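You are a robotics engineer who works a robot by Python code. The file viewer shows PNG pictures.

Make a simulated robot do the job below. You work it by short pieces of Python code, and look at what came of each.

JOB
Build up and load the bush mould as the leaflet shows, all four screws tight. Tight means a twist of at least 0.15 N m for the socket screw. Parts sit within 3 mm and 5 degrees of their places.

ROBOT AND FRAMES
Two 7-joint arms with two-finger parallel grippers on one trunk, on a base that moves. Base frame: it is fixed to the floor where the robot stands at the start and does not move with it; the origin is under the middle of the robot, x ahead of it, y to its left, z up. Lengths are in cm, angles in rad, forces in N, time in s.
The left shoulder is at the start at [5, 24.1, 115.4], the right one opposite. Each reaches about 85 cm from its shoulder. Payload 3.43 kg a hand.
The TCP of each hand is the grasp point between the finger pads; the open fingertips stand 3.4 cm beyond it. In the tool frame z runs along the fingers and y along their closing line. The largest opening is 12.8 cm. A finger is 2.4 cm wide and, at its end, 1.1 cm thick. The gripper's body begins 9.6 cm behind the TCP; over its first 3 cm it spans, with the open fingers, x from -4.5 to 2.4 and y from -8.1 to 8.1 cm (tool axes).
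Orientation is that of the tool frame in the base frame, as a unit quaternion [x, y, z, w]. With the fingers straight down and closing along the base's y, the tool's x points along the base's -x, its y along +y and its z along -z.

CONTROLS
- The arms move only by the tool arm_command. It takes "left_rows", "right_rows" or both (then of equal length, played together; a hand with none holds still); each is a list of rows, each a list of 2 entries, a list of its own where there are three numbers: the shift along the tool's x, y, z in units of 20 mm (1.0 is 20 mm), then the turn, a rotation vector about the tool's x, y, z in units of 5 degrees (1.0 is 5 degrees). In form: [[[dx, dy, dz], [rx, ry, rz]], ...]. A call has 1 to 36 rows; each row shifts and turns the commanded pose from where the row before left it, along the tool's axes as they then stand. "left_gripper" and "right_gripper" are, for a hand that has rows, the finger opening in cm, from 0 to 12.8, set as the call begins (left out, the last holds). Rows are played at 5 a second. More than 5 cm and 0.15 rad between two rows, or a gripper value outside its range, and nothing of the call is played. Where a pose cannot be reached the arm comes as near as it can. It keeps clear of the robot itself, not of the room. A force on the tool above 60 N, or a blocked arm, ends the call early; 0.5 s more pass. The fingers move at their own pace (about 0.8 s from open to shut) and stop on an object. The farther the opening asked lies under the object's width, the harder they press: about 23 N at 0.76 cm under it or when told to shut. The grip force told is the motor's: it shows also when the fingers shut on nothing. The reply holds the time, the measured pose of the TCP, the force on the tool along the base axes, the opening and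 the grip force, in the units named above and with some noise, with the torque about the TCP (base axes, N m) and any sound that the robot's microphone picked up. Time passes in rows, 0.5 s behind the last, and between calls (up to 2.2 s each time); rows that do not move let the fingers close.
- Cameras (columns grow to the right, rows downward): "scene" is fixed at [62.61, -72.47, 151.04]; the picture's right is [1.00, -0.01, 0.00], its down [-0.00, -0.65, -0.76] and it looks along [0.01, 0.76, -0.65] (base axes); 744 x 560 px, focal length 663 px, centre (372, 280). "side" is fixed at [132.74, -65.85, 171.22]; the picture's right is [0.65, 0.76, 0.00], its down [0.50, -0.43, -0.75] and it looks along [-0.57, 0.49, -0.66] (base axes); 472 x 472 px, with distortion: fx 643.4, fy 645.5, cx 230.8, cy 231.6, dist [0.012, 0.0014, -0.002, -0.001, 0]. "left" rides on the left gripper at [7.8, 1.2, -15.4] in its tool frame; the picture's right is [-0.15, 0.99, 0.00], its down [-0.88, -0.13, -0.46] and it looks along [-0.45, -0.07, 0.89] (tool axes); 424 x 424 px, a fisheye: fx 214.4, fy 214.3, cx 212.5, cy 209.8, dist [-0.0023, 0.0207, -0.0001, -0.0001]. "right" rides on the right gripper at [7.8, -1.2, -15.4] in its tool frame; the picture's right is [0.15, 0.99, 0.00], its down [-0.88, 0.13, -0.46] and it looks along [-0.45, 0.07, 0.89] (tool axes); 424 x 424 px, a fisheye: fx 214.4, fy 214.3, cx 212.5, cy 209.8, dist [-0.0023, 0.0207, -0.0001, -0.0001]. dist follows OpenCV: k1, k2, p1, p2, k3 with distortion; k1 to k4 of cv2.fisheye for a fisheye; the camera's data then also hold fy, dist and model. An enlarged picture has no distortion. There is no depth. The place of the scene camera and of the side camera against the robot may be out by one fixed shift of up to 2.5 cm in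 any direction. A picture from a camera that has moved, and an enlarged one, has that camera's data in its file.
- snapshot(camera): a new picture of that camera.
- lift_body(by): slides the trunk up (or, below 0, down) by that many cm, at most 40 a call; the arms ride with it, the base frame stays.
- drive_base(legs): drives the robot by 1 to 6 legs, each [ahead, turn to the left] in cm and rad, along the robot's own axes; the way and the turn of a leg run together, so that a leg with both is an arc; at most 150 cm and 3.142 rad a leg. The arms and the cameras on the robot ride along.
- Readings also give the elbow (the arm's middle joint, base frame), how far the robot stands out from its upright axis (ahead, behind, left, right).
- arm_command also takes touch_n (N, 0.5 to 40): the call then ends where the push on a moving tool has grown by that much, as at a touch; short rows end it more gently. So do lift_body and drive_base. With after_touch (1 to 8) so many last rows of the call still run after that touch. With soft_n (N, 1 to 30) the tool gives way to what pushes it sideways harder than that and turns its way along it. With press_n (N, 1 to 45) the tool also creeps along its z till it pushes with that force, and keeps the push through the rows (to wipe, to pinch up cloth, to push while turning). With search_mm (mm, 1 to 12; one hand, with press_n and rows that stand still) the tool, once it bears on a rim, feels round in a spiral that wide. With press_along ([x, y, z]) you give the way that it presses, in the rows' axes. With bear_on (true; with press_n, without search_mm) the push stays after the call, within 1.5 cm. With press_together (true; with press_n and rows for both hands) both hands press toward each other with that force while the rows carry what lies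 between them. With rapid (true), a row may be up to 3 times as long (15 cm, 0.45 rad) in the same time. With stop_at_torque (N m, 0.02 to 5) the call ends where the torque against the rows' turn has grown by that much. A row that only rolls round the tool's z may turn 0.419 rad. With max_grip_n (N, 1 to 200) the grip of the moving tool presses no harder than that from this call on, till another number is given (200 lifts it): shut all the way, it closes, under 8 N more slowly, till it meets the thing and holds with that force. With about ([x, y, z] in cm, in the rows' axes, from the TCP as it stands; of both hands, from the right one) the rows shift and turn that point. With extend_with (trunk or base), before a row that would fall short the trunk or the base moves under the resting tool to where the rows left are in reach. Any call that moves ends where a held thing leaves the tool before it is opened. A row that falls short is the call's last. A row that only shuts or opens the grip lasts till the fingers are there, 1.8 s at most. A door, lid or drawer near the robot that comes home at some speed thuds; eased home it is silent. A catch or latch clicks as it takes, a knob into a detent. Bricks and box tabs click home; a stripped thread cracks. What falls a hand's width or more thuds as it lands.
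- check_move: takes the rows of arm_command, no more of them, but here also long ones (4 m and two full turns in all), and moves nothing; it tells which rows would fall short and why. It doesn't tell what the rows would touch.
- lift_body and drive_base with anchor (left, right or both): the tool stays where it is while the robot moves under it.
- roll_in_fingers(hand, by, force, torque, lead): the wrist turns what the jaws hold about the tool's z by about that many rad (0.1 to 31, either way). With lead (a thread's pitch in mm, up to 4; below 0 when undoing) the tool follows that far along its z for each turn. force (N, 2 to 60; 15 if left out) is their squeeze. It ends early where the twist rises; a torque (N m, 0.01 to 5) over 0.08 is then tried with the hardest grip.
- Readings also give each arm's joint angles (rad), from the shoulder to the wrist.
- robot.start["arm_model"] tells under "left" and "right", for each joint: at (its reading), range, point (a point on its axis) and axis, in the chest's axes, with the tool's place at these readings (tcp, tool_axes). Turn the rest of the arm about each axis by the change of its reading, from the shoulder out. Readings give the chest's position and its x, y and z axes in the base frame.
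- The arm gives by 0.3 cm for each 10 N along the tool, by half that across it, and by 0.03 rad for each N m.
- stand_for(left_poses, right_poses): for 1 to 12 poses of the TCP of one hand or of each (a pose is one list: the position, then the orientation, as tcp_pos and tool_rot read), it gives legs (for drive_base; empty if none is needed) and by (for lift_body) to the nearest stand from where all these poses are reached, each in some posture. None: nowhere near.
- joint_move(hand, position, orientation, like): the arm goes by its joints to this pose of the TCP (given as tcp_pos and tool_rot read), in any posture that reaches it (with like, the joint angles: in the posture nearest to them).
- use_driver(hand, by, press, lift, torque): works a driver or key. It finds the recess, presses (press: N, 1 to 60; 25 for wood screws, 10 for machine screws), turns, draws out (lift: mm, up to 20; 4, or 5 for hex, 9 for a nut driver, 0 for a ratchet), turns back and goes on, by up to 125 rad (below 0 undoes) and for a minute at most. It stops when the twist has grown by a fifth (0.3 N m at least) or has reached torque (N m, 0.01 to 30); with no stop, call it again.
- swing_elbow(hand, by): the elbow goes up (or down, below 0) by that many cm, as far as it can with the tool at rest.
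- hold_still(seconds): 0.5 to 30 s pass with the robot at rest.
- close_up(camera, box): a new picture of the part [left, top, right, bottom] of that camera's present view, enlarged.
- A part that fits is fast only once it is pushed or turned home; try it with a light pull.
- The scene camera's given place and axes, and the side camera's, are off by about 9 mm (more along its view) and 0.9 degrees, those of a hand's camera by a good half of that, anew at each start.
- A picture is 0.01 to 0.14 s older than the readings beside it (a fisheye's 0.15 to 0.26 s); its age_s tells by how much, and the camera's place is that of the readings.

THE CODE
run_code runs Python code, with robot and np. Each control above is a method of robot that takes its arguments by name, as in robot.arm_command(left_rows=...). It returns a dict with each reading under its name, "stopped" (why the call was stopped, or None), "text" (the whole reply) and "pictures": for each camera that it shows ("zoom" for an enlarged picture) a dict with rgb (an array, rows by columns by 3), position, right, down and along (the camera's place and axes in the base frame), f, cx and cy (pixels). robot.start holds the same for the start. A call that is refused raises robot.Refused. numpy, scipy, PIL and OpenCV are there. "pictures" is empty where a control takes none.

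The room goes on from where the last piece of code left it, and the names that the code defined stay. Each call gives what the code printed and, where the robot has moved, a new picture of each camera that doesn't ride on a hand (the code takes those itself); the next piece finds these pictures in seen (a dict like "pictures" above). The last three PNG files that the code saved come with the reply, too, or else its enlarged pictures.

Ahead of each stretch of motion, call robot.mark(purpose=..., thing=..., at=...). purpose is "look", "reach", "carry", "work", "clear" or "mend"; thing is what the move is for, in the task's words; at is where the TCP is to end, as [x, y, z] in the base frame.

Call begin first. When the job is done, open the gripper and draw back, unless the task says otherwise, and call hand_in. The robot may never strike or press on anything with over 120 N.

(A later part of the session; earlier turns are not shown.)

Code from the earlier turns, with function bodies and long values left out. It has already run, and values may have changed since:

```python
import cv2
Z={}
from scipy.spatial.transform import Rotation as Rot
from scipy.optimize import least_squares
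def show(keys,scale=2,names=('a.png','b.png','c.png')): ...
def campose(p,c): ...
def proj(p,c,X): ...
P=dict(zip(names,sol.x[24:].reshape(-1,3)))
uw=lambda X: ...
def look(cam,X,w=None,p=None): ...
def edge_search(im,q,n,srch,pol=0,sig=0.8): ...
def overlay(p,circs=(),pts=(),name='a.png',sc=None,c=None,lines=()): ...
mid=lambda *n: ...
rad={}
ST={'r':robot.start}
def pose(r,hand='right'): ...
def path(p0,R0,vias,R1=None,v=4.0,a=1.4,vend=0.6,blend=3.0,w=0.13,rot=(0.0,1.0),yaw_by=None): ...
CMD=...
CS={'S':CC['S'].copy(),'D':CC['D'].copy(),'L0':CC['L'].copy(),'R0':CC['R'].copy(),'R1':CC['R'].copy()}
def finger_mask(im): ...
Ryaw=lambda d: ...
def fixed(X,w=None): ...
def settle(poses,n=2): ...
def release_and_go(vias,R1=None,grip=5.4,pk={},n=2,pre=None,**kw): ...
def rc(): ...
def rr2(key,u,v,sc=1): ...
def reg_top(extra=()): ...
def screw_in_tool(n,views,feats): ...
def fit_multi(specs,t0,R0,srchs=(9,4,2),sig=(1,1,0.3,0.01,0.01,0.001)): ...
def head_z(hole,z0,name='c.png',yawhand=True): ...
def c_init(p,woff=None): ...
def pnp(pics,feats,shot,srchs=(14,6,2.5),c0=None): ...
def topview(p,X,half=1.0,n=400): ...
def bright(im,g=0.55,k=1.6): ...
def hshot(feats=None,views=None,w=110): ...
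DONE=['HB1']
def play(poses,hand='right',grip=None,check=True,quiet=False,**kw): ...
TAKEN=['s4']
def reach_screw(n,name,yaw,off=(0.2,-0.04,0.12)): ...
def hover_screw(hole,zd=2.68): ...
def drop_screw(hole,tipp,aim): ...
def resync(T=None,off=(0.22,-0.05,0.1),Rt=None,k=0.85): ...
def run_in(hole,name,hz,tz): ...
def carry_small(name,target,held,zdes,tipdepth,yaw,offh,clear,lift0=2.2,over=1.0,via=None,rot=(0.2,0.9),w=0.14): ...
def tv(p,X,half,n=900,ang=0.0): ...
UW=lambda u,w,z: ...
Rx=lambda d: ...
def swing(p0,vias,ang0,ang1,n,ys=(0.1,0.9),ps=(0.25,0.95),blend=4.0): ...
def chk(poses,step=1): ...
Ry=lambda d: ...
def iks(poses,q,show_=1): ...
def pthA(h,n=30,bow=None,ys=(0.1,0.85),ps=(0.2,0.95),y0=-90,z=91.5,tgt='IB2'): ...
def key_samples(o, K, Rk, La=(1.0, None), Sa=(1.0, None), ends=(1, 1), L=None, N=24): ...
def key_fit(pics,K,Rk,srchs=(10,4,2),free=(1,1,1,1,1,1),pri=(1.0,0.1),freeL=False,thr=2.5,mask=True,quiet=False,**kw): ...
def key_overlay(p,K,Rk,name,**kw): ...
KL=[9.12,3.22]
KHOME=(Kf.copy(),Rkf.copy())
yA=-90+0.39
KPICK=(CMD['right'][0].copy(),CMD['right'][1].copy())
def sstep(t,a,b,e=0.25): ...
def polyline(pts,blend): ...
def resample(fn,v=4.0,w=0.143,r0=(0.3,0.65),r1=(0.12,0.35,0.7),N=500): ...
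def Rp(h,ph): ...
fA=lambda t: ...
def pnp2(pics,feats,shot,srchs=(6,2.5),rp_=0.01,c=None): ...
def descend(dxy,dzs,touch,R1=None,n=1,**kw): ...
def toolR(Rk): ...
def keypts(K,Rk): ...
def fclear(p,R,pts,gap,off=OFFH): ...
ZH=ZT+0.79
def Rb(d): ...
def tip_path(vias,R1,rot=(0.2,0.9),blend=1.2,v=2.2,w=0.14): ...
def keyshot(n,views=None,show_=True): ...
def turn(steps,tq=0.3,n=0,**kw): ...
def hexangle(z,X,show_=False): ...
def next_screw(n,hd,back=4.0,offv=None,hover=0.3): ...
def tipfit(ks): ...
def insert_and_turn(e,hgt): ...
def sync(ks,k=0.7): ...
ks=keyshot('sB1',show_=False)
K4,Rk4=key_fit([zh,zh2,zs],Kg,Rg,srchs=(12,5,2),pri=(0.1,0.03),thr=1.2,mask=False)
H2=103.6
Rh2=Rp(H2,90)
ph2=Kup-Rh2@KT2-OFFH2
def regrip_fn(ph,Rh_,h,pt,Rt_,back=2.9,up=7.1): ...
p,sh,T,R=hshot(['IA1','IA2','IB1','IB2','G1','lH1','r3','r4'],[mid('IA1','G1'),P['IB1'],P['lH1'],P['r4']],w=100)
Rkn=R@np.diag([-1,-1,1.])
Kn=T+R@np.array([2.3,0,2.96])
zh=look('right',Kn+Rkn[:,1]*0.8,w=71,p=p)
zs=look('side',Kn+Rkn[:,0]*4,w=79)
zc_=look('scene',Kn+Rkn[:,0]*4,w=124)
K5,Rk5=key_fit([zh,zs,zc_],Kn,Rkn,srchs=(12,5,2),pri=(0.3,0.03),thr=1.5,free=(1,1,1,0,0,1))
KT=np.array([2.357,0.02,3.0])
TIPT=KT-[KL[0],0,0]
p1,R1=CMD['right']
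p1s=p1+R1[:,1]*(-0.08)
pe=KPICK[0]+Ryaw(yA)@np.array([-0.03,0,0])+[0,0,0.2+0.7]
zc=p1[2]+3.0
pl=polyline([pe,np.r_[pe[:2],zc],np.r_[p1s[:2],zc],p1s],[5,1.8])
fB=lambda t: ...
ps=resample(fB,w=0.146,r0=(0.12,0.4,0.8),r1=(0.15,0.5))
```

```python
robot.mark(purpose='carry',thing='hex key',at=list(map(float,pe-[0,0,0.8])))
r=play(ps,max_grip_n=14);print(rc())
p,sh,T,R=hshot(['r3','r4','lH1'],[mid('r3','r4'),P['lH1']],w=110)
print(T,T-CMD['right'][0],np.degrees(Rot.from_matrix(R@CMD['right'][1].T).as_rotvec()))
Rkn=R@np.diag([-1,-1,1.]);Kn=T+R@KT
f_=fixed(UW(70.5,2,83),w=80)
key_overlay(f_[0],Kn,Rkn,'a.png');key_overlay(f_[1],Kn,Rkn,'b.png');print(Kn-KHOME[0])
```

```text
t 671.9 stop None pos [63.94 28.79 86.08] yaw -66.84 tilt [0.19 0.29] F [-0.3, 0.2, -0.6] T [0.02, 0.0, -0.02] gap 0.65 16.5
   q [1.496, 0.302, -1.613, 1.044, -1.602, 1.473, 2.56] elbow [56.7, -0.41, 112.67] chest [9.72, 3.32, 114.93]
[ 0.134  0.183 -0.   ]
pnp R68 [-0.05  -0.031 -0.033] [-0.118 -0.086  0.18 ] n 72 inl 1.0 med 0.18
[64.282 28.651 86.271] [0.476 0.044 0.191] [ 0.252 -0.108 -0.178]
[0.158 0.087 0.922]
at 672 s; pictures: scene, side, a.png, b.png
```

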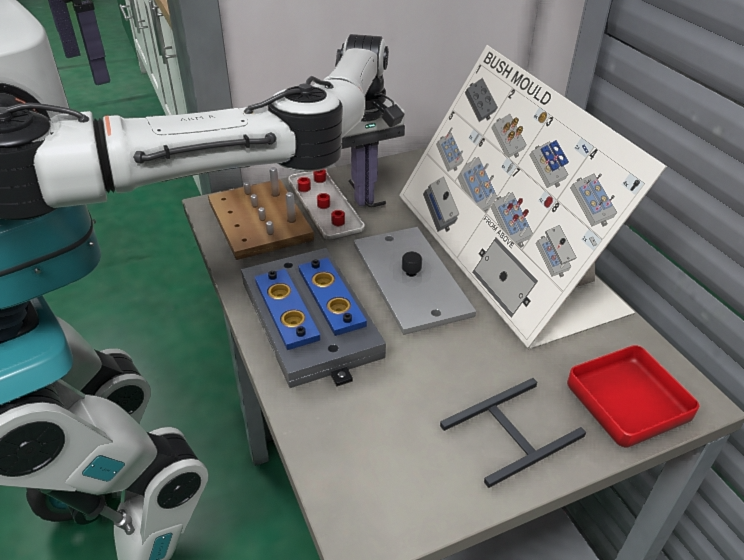

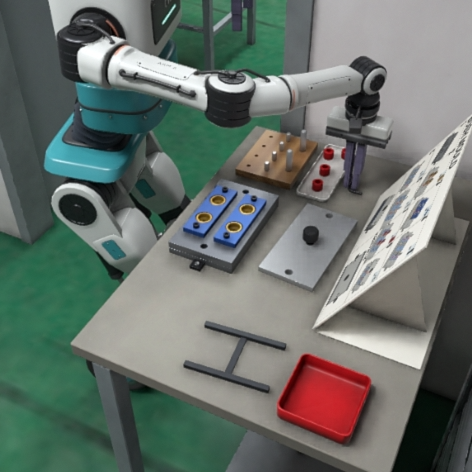

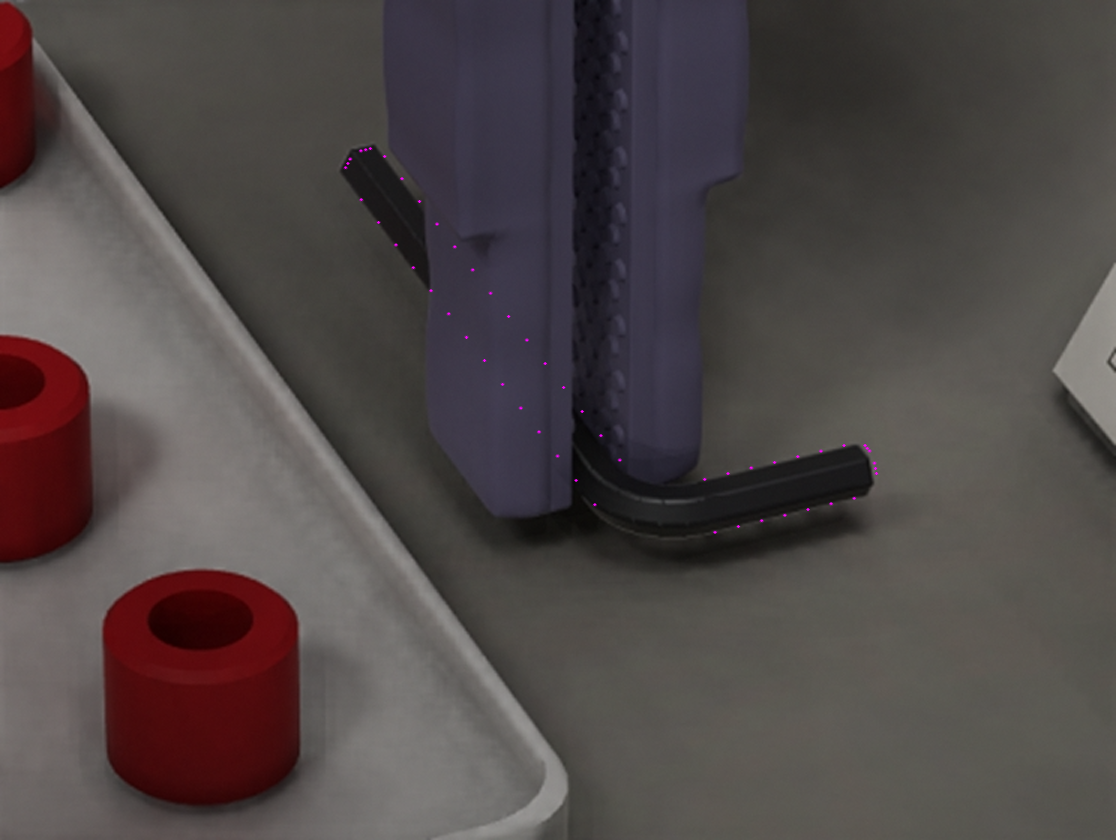

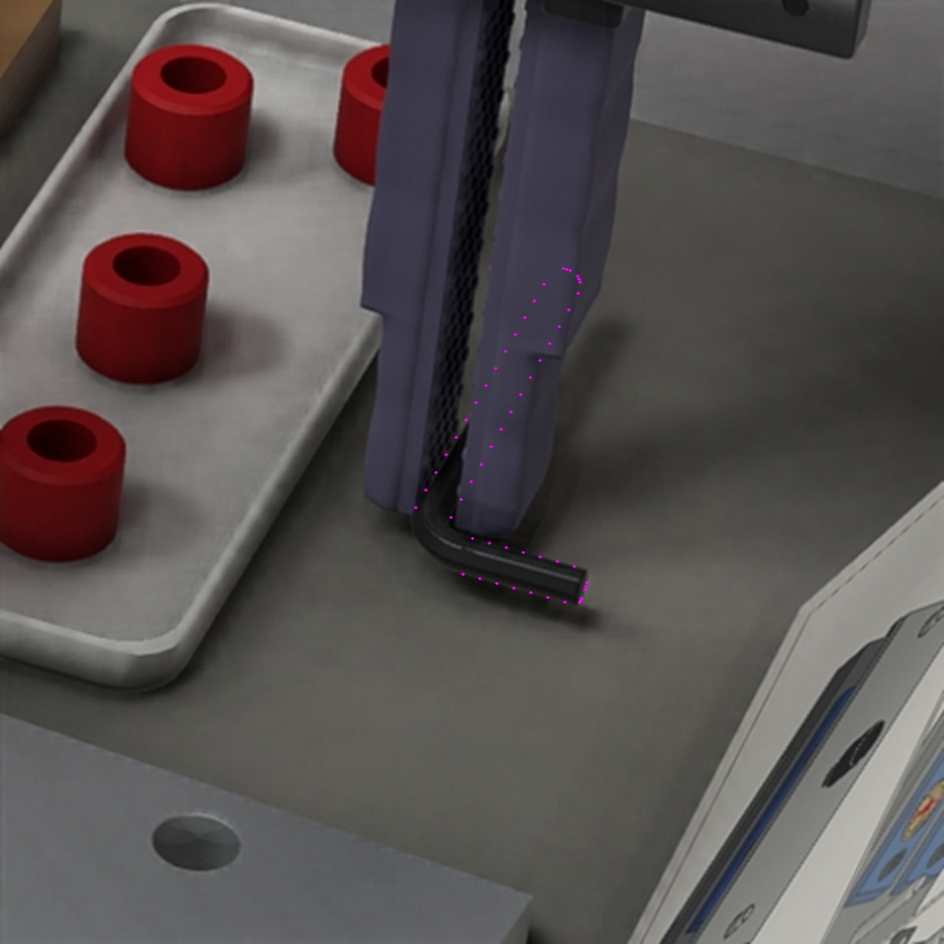

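```python
def cyl_fit(pics,B,A,r,srchs=(8,3,1.5),pri=(0.5,0.03),thr=1.5,mask=True,quiet=False):
    # B: a point on the axis, A: unit axis; each pic has 'rng' (list of (s0,s1,r)) along the axis
    x=np.zeros(4);B=np.array(B,float);A=np.array(A,float)
    ps=lambda x:(B+[x[0],x[1],0],(A+[x[2],x[3],0])/np.linalg.norm(A+[x[2],x[3],0]))
    def pts(p,b,a,s,rr,sg):
        o,_=campose(p,CS[p['shot']]);X=b+s[:,None]*a;n=np.cross(a,X-o);n/=np.linalg.norm(n,axis=1)[:,None];return X+(sg*rr)[:,None]*n
    for sr in srchs:
        b,a=ps(x);Es=[]
        for p in pics:
            c=CS[p['shot']];s=np.concatenate([np.linspace(s0,s1,12) for s0,s1,_ in p['rng']]*2);rr=np.concatenate([[r_]*12 for _,_,r_ in p['rng']]*2);sg=np.repeat([1.,-1.],len(s)//2)
            X=pts(p,b,a,s,rr,sg);q=proj(p,c,X);n=proj(p,c,pts(p,b,a,s,rr+0.01,sg))-q;t=proj(p,c,X+0.01*a)-q;t/=np.linalg.norm(t,axis=1)[:,None];n-=t*(n*t).sum(1)[:,None];n/=np.linalg.norm(n,axis=1)[:,None]
            d,bb,ok=edge_search(p['rgb'],q,n,sr,0);ok&=bb>thr
            if mask and p['k'] in 'LR':
                fm=finger_mask(p['rgb']);H,Wd=fm.shape;ok&=~fm[np.clip(q[:,1].astype(int),0,H-1),np.clip(q[:,0].astype(int),0,Wd-1)]
            if ok.sum(): Es.append((p,c,s[ok],rr[ok],sg[ok],(q+d[:,None]*n)[ok],n[ok]))
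        res=lambda x:[((proj(p,c,pts(p,*ps(x),s,rr,sg))-q)*n).sum(1) for p,c,s,rr,sg,q,n in Es]
        x=least_squares(lambda x:np.r_[np.concatenate(res(x)),x/np.repeat(pri,2)],x,loss='cauchy',f_scale=max(0.6,sr/4),x_scale=[1,1,.1,.1]).x
    if not quiet: print('cyl d',x[:2].round(3),'lean',np.degrees(ps(x)[1][:2]).round(2),[(len(e),round(float((abs(e)<1).mean()),2),round(float(np.mean(np.clip(e,-2,2))),2)) for e in res(x)])
    return ps(x)
def cyl_overlay(p,B,A,name,circs=(),br=False):
    c=CS[p['shot']];o,_=campose(p,c);Q=[]
    for s0,s1,r_ in p['rng']:
        X=B+np.linspace(s0,s1,8)[:,None]*A;n=np.cross(A,X-o);n/=np.linalg.norm(n,axis=1)[:,None];Q+=[X+r_*n,X-r_*n]
    z=dict(p)
    if br: z['rgb']=bright(p['rgb'],0.7,1.3)
    overlay(z,circs,pts=proj(p,c,np.vstack(Q)),name=name,c=c)
f_=fixed(mid('g1','p4')-[0,0,1.5],w=100)
UP=np.array([0,0,1.])
for n in('g2','g1'):
    for z in f_: z['rng']=[(-4.6,-0.8,0.7)]
    B,A=cyl_fit(f_,P[n],UP,0.7)
for z,nm in zip(f_,('a.png','b.png')): cyl_overlay(z,B,A,nm,[(P[n],0.45) for n in('g1','g2','p1','p2','p3','p4')])
```

```text
cyl d [-0.017  0.051] lean [ 0.2  -0.19] [(23, 1.0, -0.01), (24, 1.0, 0.07)]
cyl d [-0.024 -0.06 ] lean [ 0.17 -0.6 ] [(24, 1.0, -0.0), (22, 0.95, 0.1)]
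at 672 s; pictures: a.png, b.png
```

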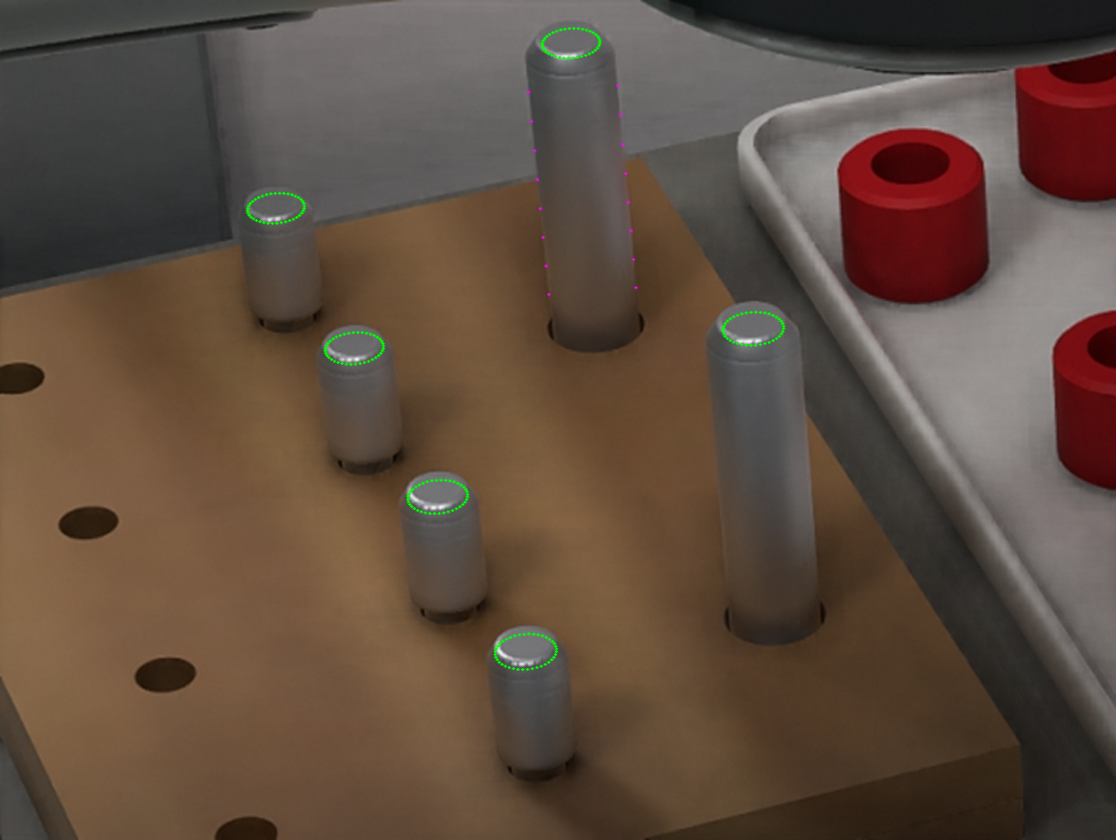

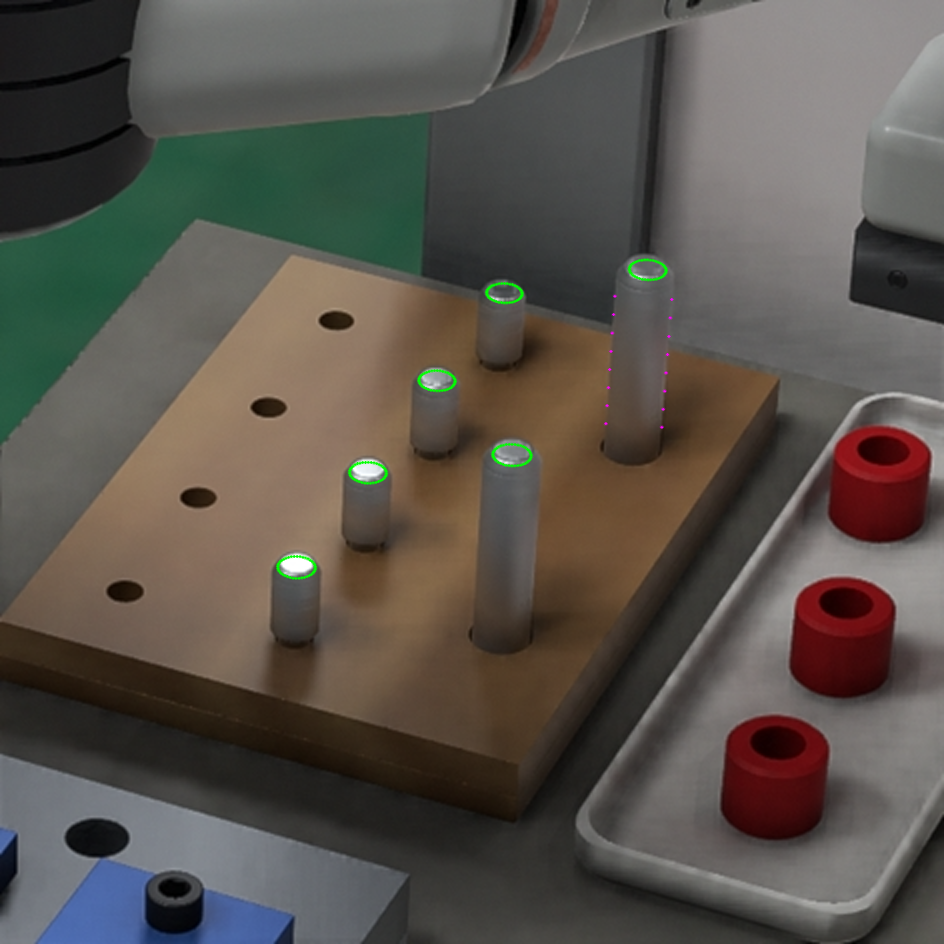

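```python
r=descend((-0.12,-0.08),[0.3,0.25,0.12,0.08,0.05],3.0,n=0)
YG=-45;OFFR=np.array([0.32,-0.07,0.1])
gp=P['g2']+[0,0,3.4-2.6]-OFFR
p0=CMD['right'][0]
robot.mark(purpose='reach',thing='guide pin',at=list(map(float,gp)))
r=release_and_go([np.r_[p0[:2],94.0],np.r_[gp[:2],94.6],gp],Ryaw(YG),grip=2.6,pk=dict(blend=[4,2.0],rot=(0.15,0.8),vend=0.4));print(rc())
def rackshot(n,extra=()):
    fe=[k for k in('r1','r2','r3','r4','lH1','G1','IA1','IB1') if k not in DONE and k not in TAKEN]
    return hshot(fe,[mid('r3','r4'),P['lH1'],mid('G1','IB1')]+list(extra),w=110)
print(DONE,TAKEN)
p,sh,T,R=rackshot('g2');print(T,T-CMD['right'][0],np.degrees(R[:2,2]),'pin in tool',R.T@(P['g2']-T))
zh=look('right',P['g2']-[0,0,2.5],w=90,p=p);zh['shot']=sh;zh['rng']=[(-5,-0.6,0.7)]
cyl_overlay(zh,P['g2'],UP,'a.png',[(P['g2'],0.45)])
f_=fixed(UW(70.5,3,82.3),w=90);Kb,Rkb=key_fit(f_,*KHOME,free=(1,1,0,0,0,1));key_overlay(f_[1],*KHOME,'b.png')
```

```text
t 673.0 stop None pos [63.82 28.59 85.45] yaw -66.74 tilt [0.19 0.29] F [-0.1, -0.8, 0.4] T [-0.01, 0.01, -0.01] gap 0.65 16.3
   q [1.484, 0.305, -1.618, 1.052, -1.609, 1.461, 2.566] elbow [56.62, -0.49, 112.4] chest [9.72, 3.32, 114.93]
t 676.8 stop None pos [51.7  21.48 89.98] yaw -22.26 tilt [0.04 0.22] F [-0.6, -0.8, -0.8] T [0.0, 0.01, -0.02] gap 2.62 0.0
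   q [1.553, 0.548, -1.597, 1.78, -1.593, 1.536, 2.274] elbow [58.94, -7.51, 114.73] chest [9.75, 3.27, 115.13]
[0.235 0.154 0.144]
['HB1', 'HB2', 'HA2', 'HA1'] ['s4', 's3', 's2', 's1']
pnp R69 [-0.077 -0.153 -0.149] [-0.23  -1.091 -1.591] n 167 inl 0.98 med 0.15
[51.889 21.459 90.034] [0.423 0.133 0.198] [0.025 0.031] pin in tool [-0.018  0.228  0.898]
keyfit d [-0.027  0.04   0.   ] rot [-0.   -0.   -0.06] dL [-0.  0.] [(62, 0.89, 0.41), (61, 1.0, 0.19)]
at 677 s; pictures: scene, side, a.png, b.png
```

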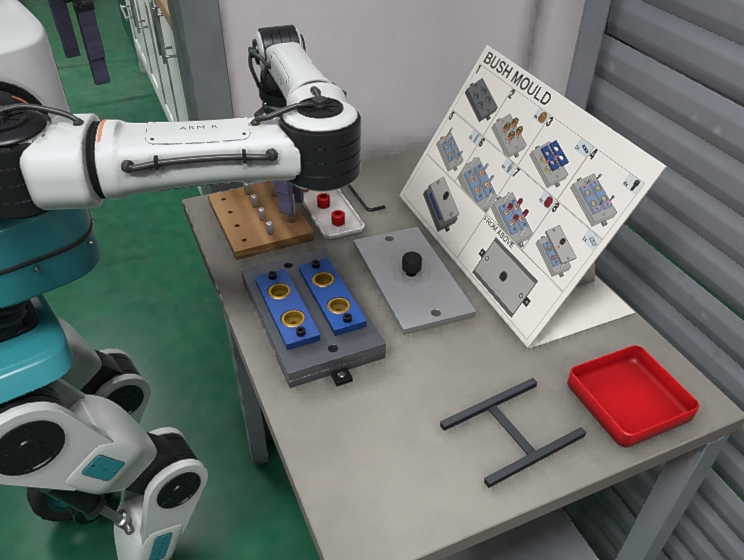

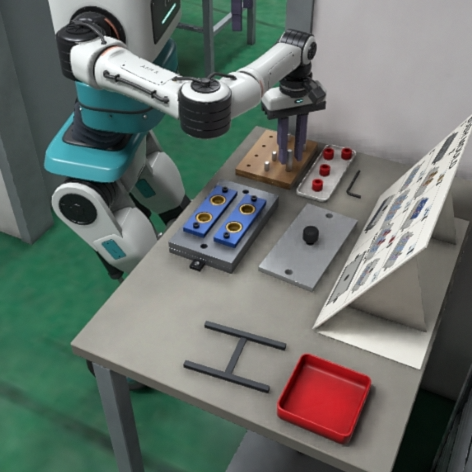

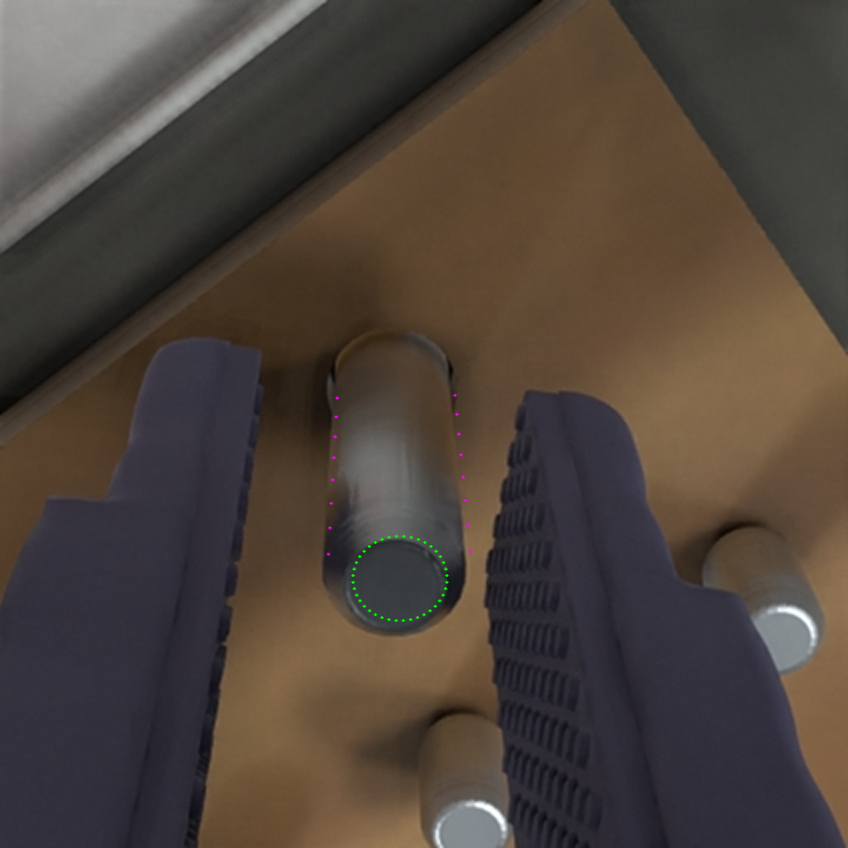

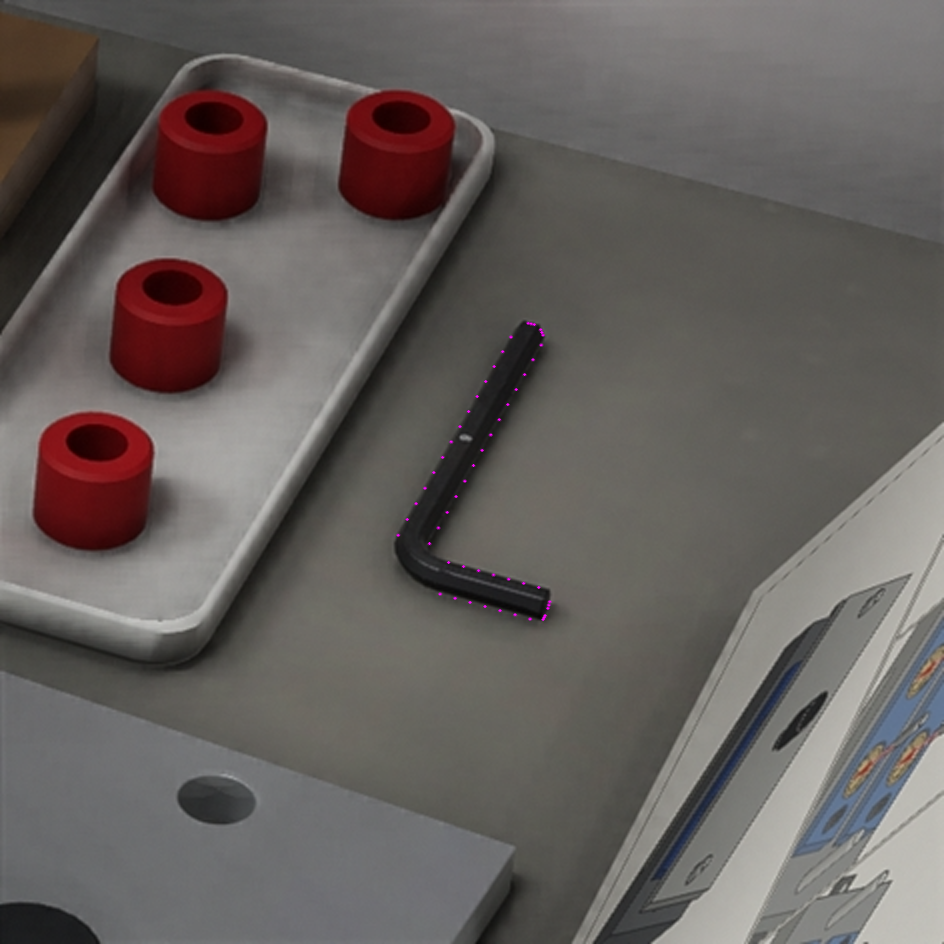

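```python
CMD['right']=(CMD['right'][0]+[0.17,0.16,0.07],CMD['right'][1])
def carry_pin(name,target,held,length,yaw,offh,clear,ztravel,via=None,rot=(0.25,0.85),grip_n=None,dz=0.0):
    # held: top of the part in the tool frame; length: part's length
    p0,R0=CMD['right'];d=R0@np.array([held[0],held[1],0])+[0,0,dz];pre=[(p0+d,R0)]*2;a=pre[-1][0];low=held[2]+dz+length
    h=np.r_[target[:2],target[2]+clear+low]-offh;zt=ztravel+low
    robot.mark(purpose='carry',thing=name,at=list(map(float,h-[0,0,clear+1.0])))
    pts=[np.r_[a[:2],zt]]+[np.r_[v[:2],zt] for v in(via or [])]+[np.r_[h[:2],zt],h]
    poses=pre+path(a,R0,pts,Ryaw(yaw),blend=[2.0]+[6]*len(via or [])+[1.2],vend=0.4,rot=rot,w=0.14)
    kw={} if grip_n is None else dict(max_grip_n=grip_n)
    r=play(settle(poses),grip=0.0,**kw);print(len(poses),rc());return low
LOW=carry_pin('guide pin',P['G2'],(0.0,0.17,0.9),6.4,YG,np.array([0.22,-0.06,0.08]),0.9,88.3,grip_n=16)
def mouldshot(views=None):
    fe=[k for k in('IB1','IB2','IA1','IA2','G1','G2','lH1','lH2') if k not in DONE]
    return hshot(fe,views or [mid('IA1','IB1'),mid('IA2','IB2'),P['G2'],P['G1'],P['lH2']],w=100)
DONE.append('G2')
p,sh,T,R=mouldshot();print(T,T-CMD['right'][0],np.degrees(R[:2,2]))
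B=T+R@np.array([0,0,LOW]);A=-R[:,2];print('bottom by tool',B-P['G2'])
zh=look('right',B+[0,0,1],w=71,p=p);zh['shot']=sh;f_=fixed(B+[0,0,1],w=62)
for z,nm in zip([zh]+f_,('a.png','b.png','c.png')):
    z['rng']=[(0.0,3.0,0.7)];cyl_overlay(z,B,A,nm,[(P['G2'],rad['G2']),(B,0.7)])
```

```text
t 680.3 stop None pos [59.49 -9.97 93.25] yaw -22.26 tilt [0.04 0.22] F [-0.2, 0.5, 0.1] T [-0.04, 0.02, 0.01] gap 1.32 13.1
   q [1.532, 1.635, -1.473, 2.201, -1.534, 1.614, 1.609] elbow [47.36, -37.56, 115.22] chest [9.76, 3.28, 115.13]
15 [-0.108  0.007  0.097]
pnp R70 [-0.128 -0.    -0.004] [2.093 0.273 0.176] n 375 inl 0.97 med 0.18
[ 59.578 -10.094  93.281] [-0.02  -0.116  0.127] [0.14  0.073]
bottom by tool [-0.222 -0.047  0.947]
at 680 s; pictures: scene, side, a.png, b.png, c.png
```

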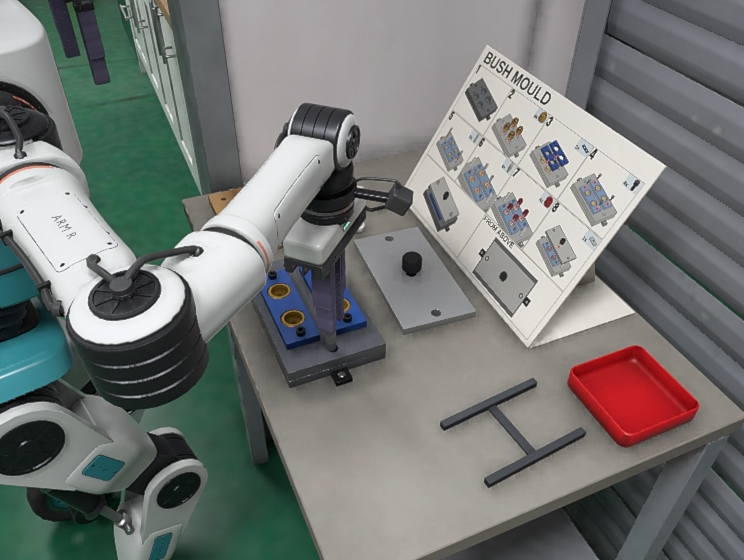

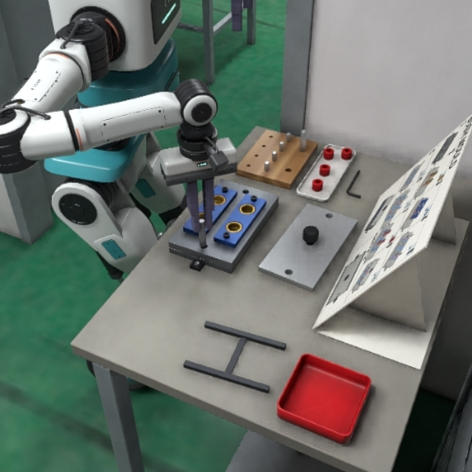

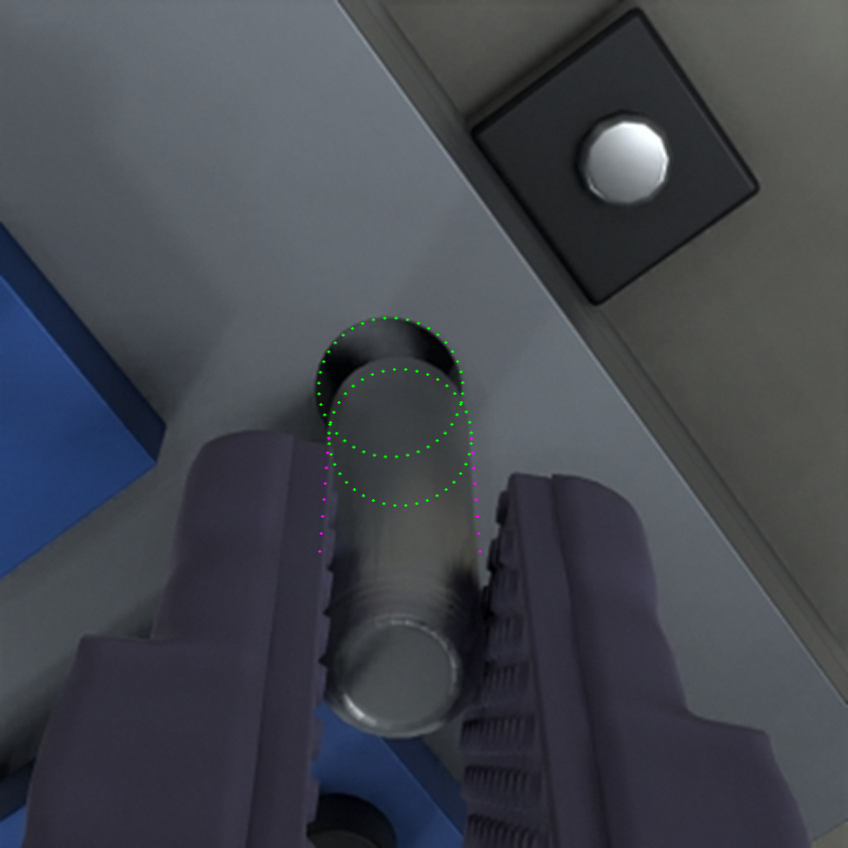

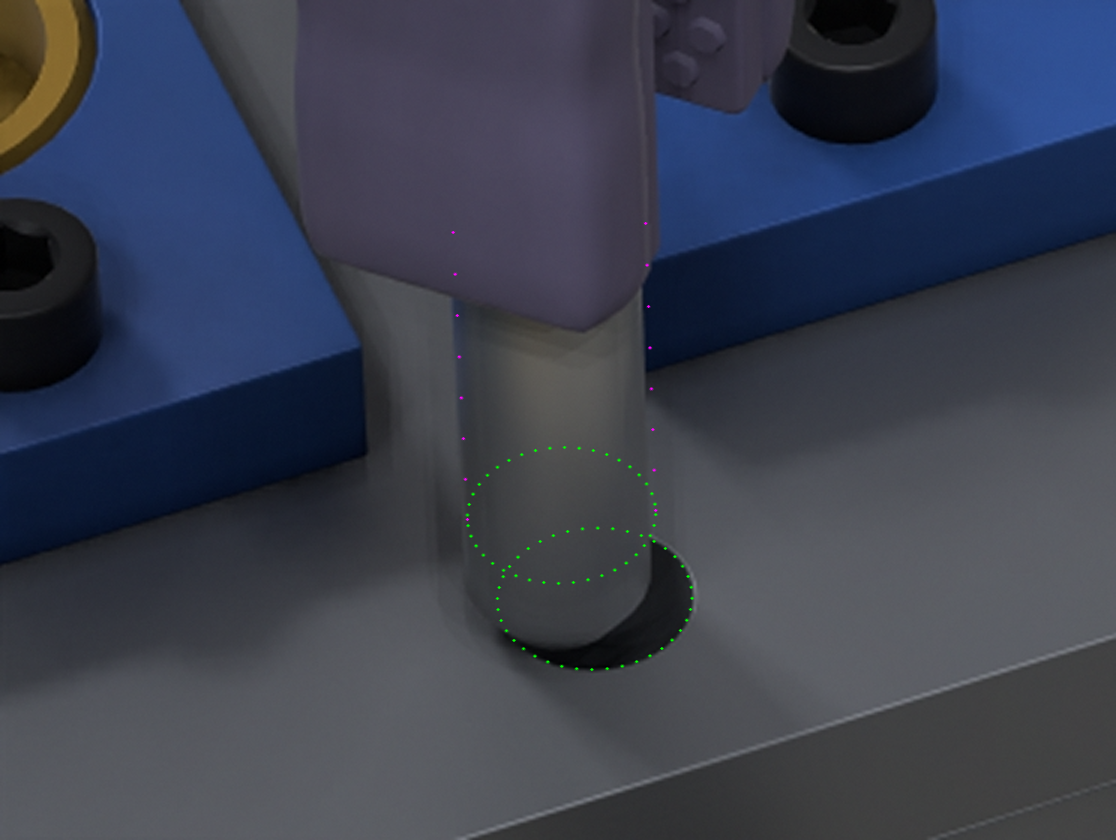

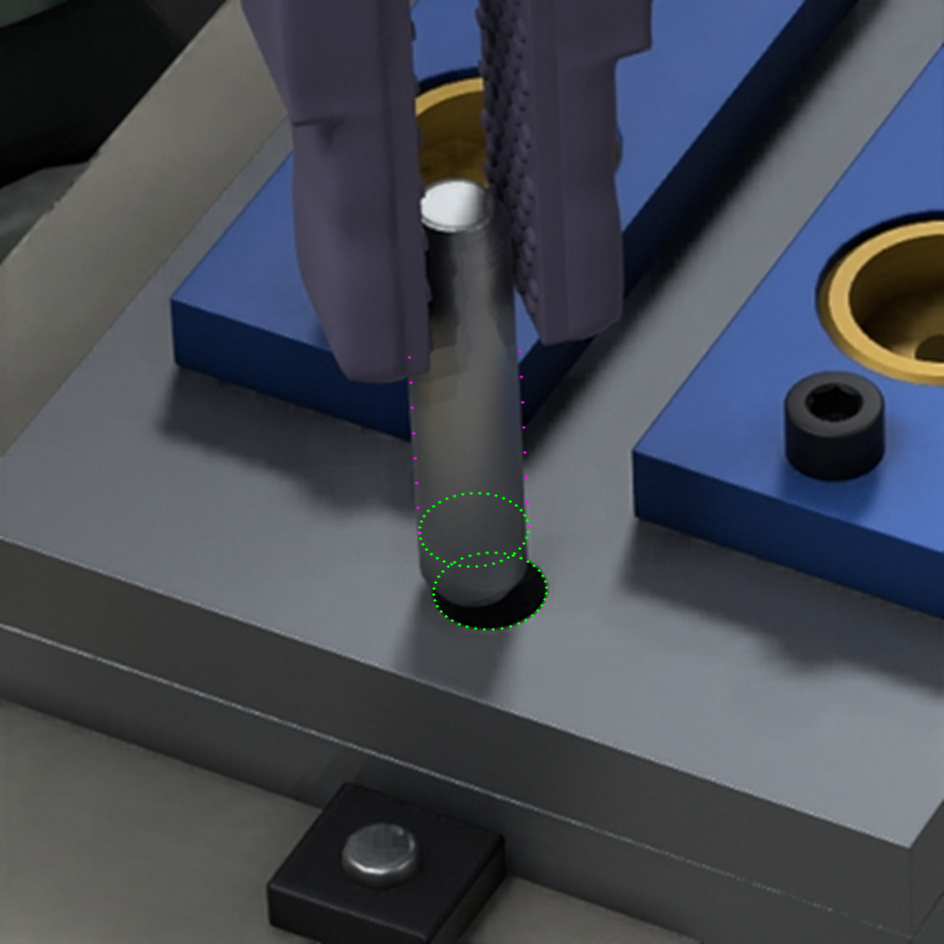

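```python
zh['rng']=[(0.0,2.0,0.69)];f_[0]['rng']=[(0.0,2.0,0.69)];f_[1]['rng']=[(0.0,2.8,0.69)]
B1,A1=cyl_fit([zh]+f_,B,A,0.7,srchs=(6,2.5),pri=(0.2,0.01));e=(B1-A1*0.9-P['G2']);print(e)
z0=pose(ST['r'])[0][2]
r=descend(-e[:2],[0.0,0.05,0.15,0.2,0.3,0.45,0.45,0.3,0.2,0.15,0.15,0.15,0.15,0.15],5.0)
print(z0-pose(r)[0][2],rc())
f_=fixed(P['G2']+[0,0,2],w=70);show(f_)
```

```text
cyl d [-0.043  0.015] lean [-0.1  -0.04] [(12, 1.0, 0.36), (22, 0.82, -0.0), (23, 0.52, -0.55)]
[-0.263 -0.032  0.047]
t 682.5 stop stopped in row 9 (right hand): the force on the tool changed by as much as was asked; the commanded pose now lies on the row's line, as far along as the tool got pos [59.71 -9.89 91.7 ] yaw -22.26 tilt [0.04 0.22] F [0.3, -0.8, 0.3] T [0.01, 0.0, 0.0] gap 1.32 12.3
   q [1.496, 1.63, -1.496, 2.194, -1.567, 1.566, 1.604] elbow [47.06, -37.69, 115.28] chest [9.74, 3.28, 115.12]
1.5499999999999972 [-0.15   0.056  0.   ]
at 683 s; pictures: scene, side, a.png, b.png
```

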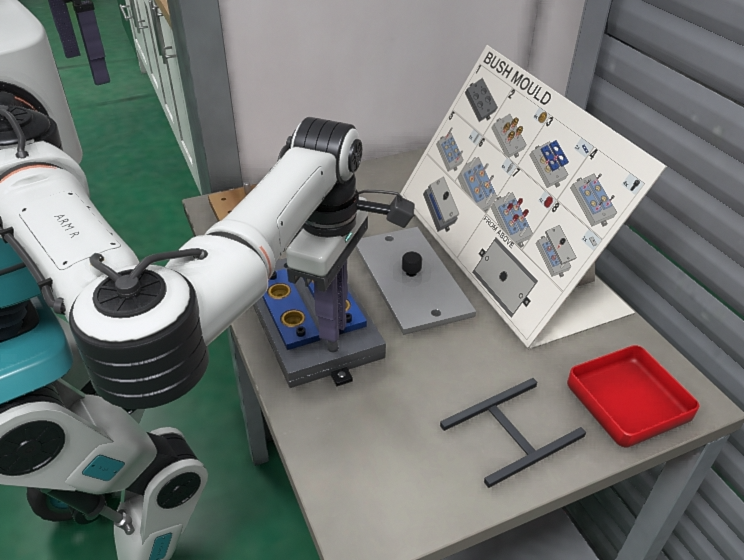

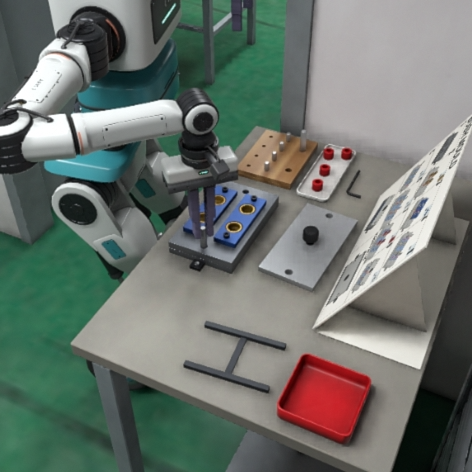

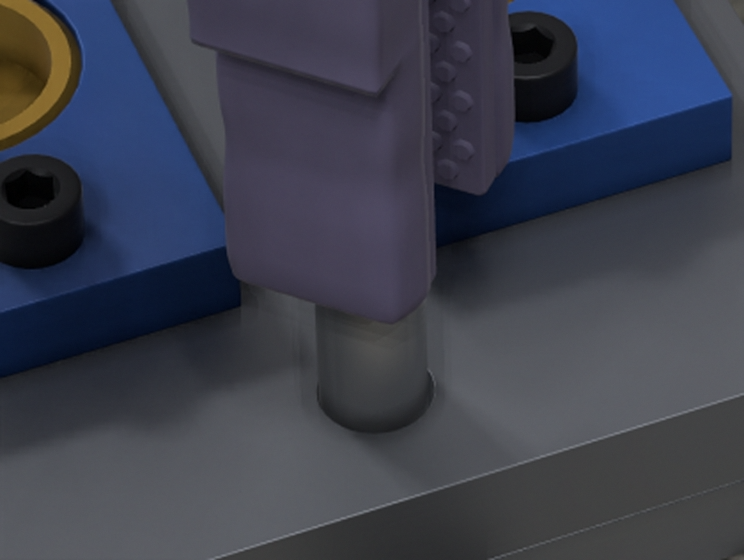

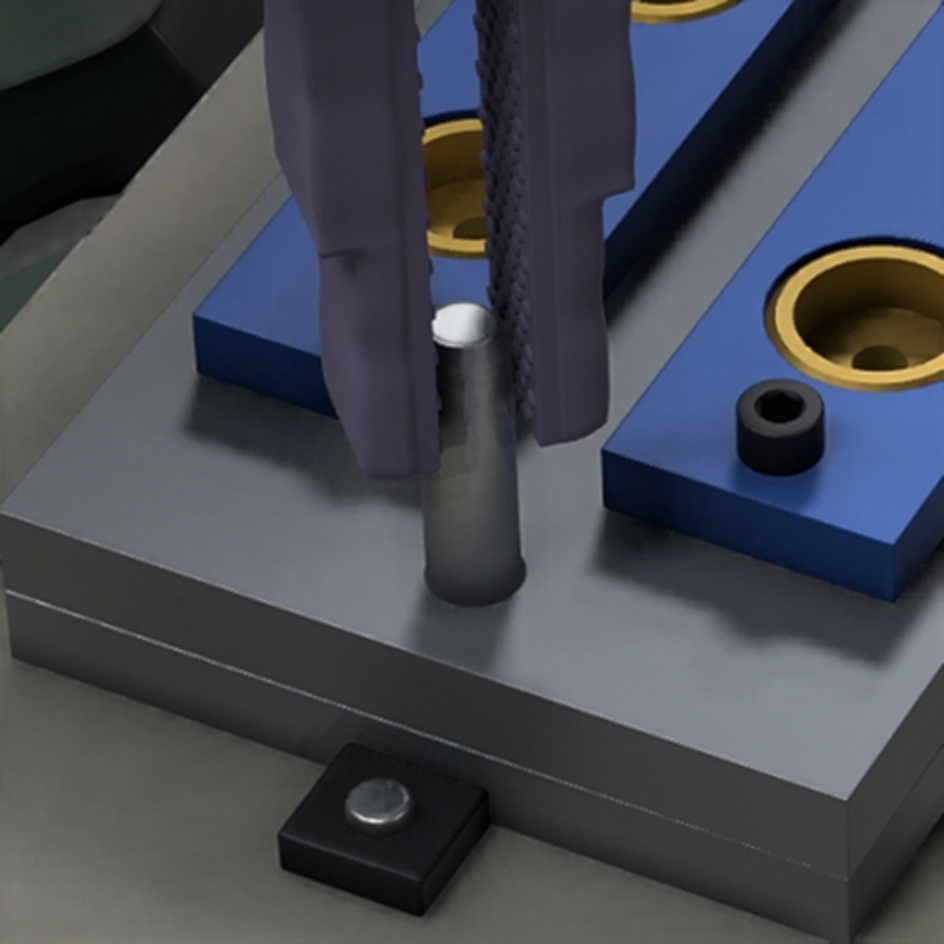

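```python
z1=pose(ST['r'])[0][2]
r=descend((0,0),[0.1,0.08,0.08,0.06],7.0,n=1);print(z1-pose(r)[0][2])
p,sh,T,R=mouldshot();print(T,T-CMD['right'][0],'top z by tool',T[2]-0.9)
```

```text
t 684.1 stop stopped in row 5 (right hand): the force on the tool changed by as much as was asked; the commanded pose now lies on the row's line, as far along as the tool got pos [59.71 -9.92 91.7 ] yaw -22.37 tilt [0.18 0.32] F [-0.1, 0.7, 1.4] T [0.01, -0.01, -0.01] gap 1.32 13.1
   q [1.494, 1.635, -1.494, 2.196, -1.567, 1.562, 1.602] elbow [47.11, -37.56, 115.37] chest [9.75, 3.28, 115.12]
0.0
pnp R71 [-0.123  0.009 -0.052] [2.931 3.427 2.903] n 262 inl 0.99 med 0.15
[ 59.817 -10.062  91.726] [-0.043 -0.116  0.026] top z by tool 90.82556149673847
at 684 s; pictures: scene, side, 1037_zoom.png, 1038_zoom.png, 1039_zoom.png
```

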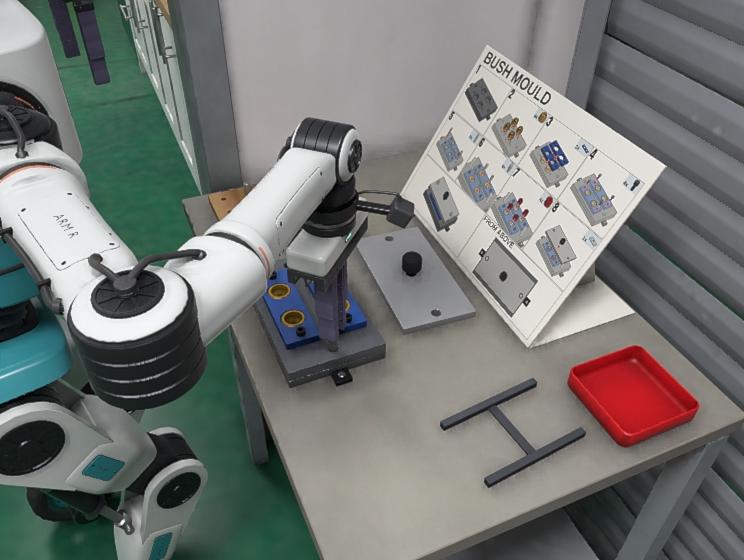

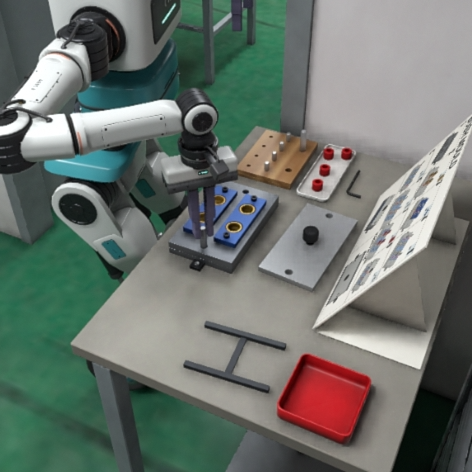

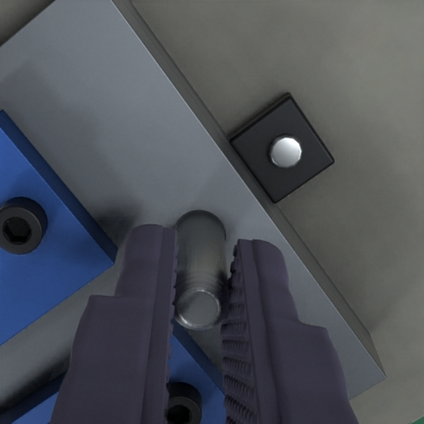

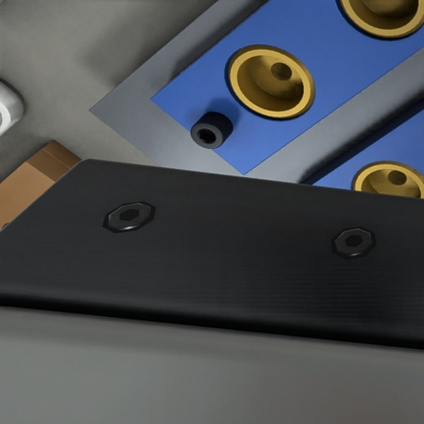

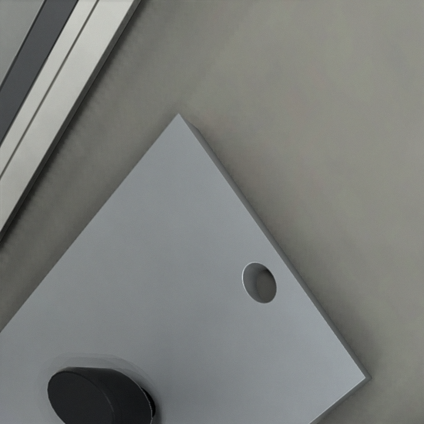

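```python
ims=[]
for cam,w_ in(('side',20),('scene',30)):
    z=look(cam,P['G1'],w=w_);z['shot']={'side':'D','scene':'S'}[cam];ims.append(z)
z=dict(ks['zh']);
for z,nm in zip(ims,('a.png','b.png')):
    z2=dict(z);z2['rgb']=bright(cv2.GaussianBlur(z['rgb'],(0,0),1.5),0.7,2.4)
    overlay(z2,[(P['G1']-[0,0,d],rad['G1']) for d in(0,1.2,1.6)],name=nm,c=CS[z['shot']])
print([k for k in Z][:60])
```

```text
['L_rack', 'R_base', 'R_rack', 'S_rack', 'S_base', 'S_ret', 'S_ins', 'S_lid', 'D_rack', 'D_base', 'D_ret', 'D_ins', 'L_base', 'R_ins', 'S_r6', 'S_k6', 'L_s6', 'L_r6', 'L_s6b', 'S_full', 'S_post', 'D_post', 'D_leg', 'D_full', 'R_legs', 'L_legs', 'L_post', 'S_hand', 'D_hand', 'S_low']
at 684 s; pictures: a.png, b.png
```

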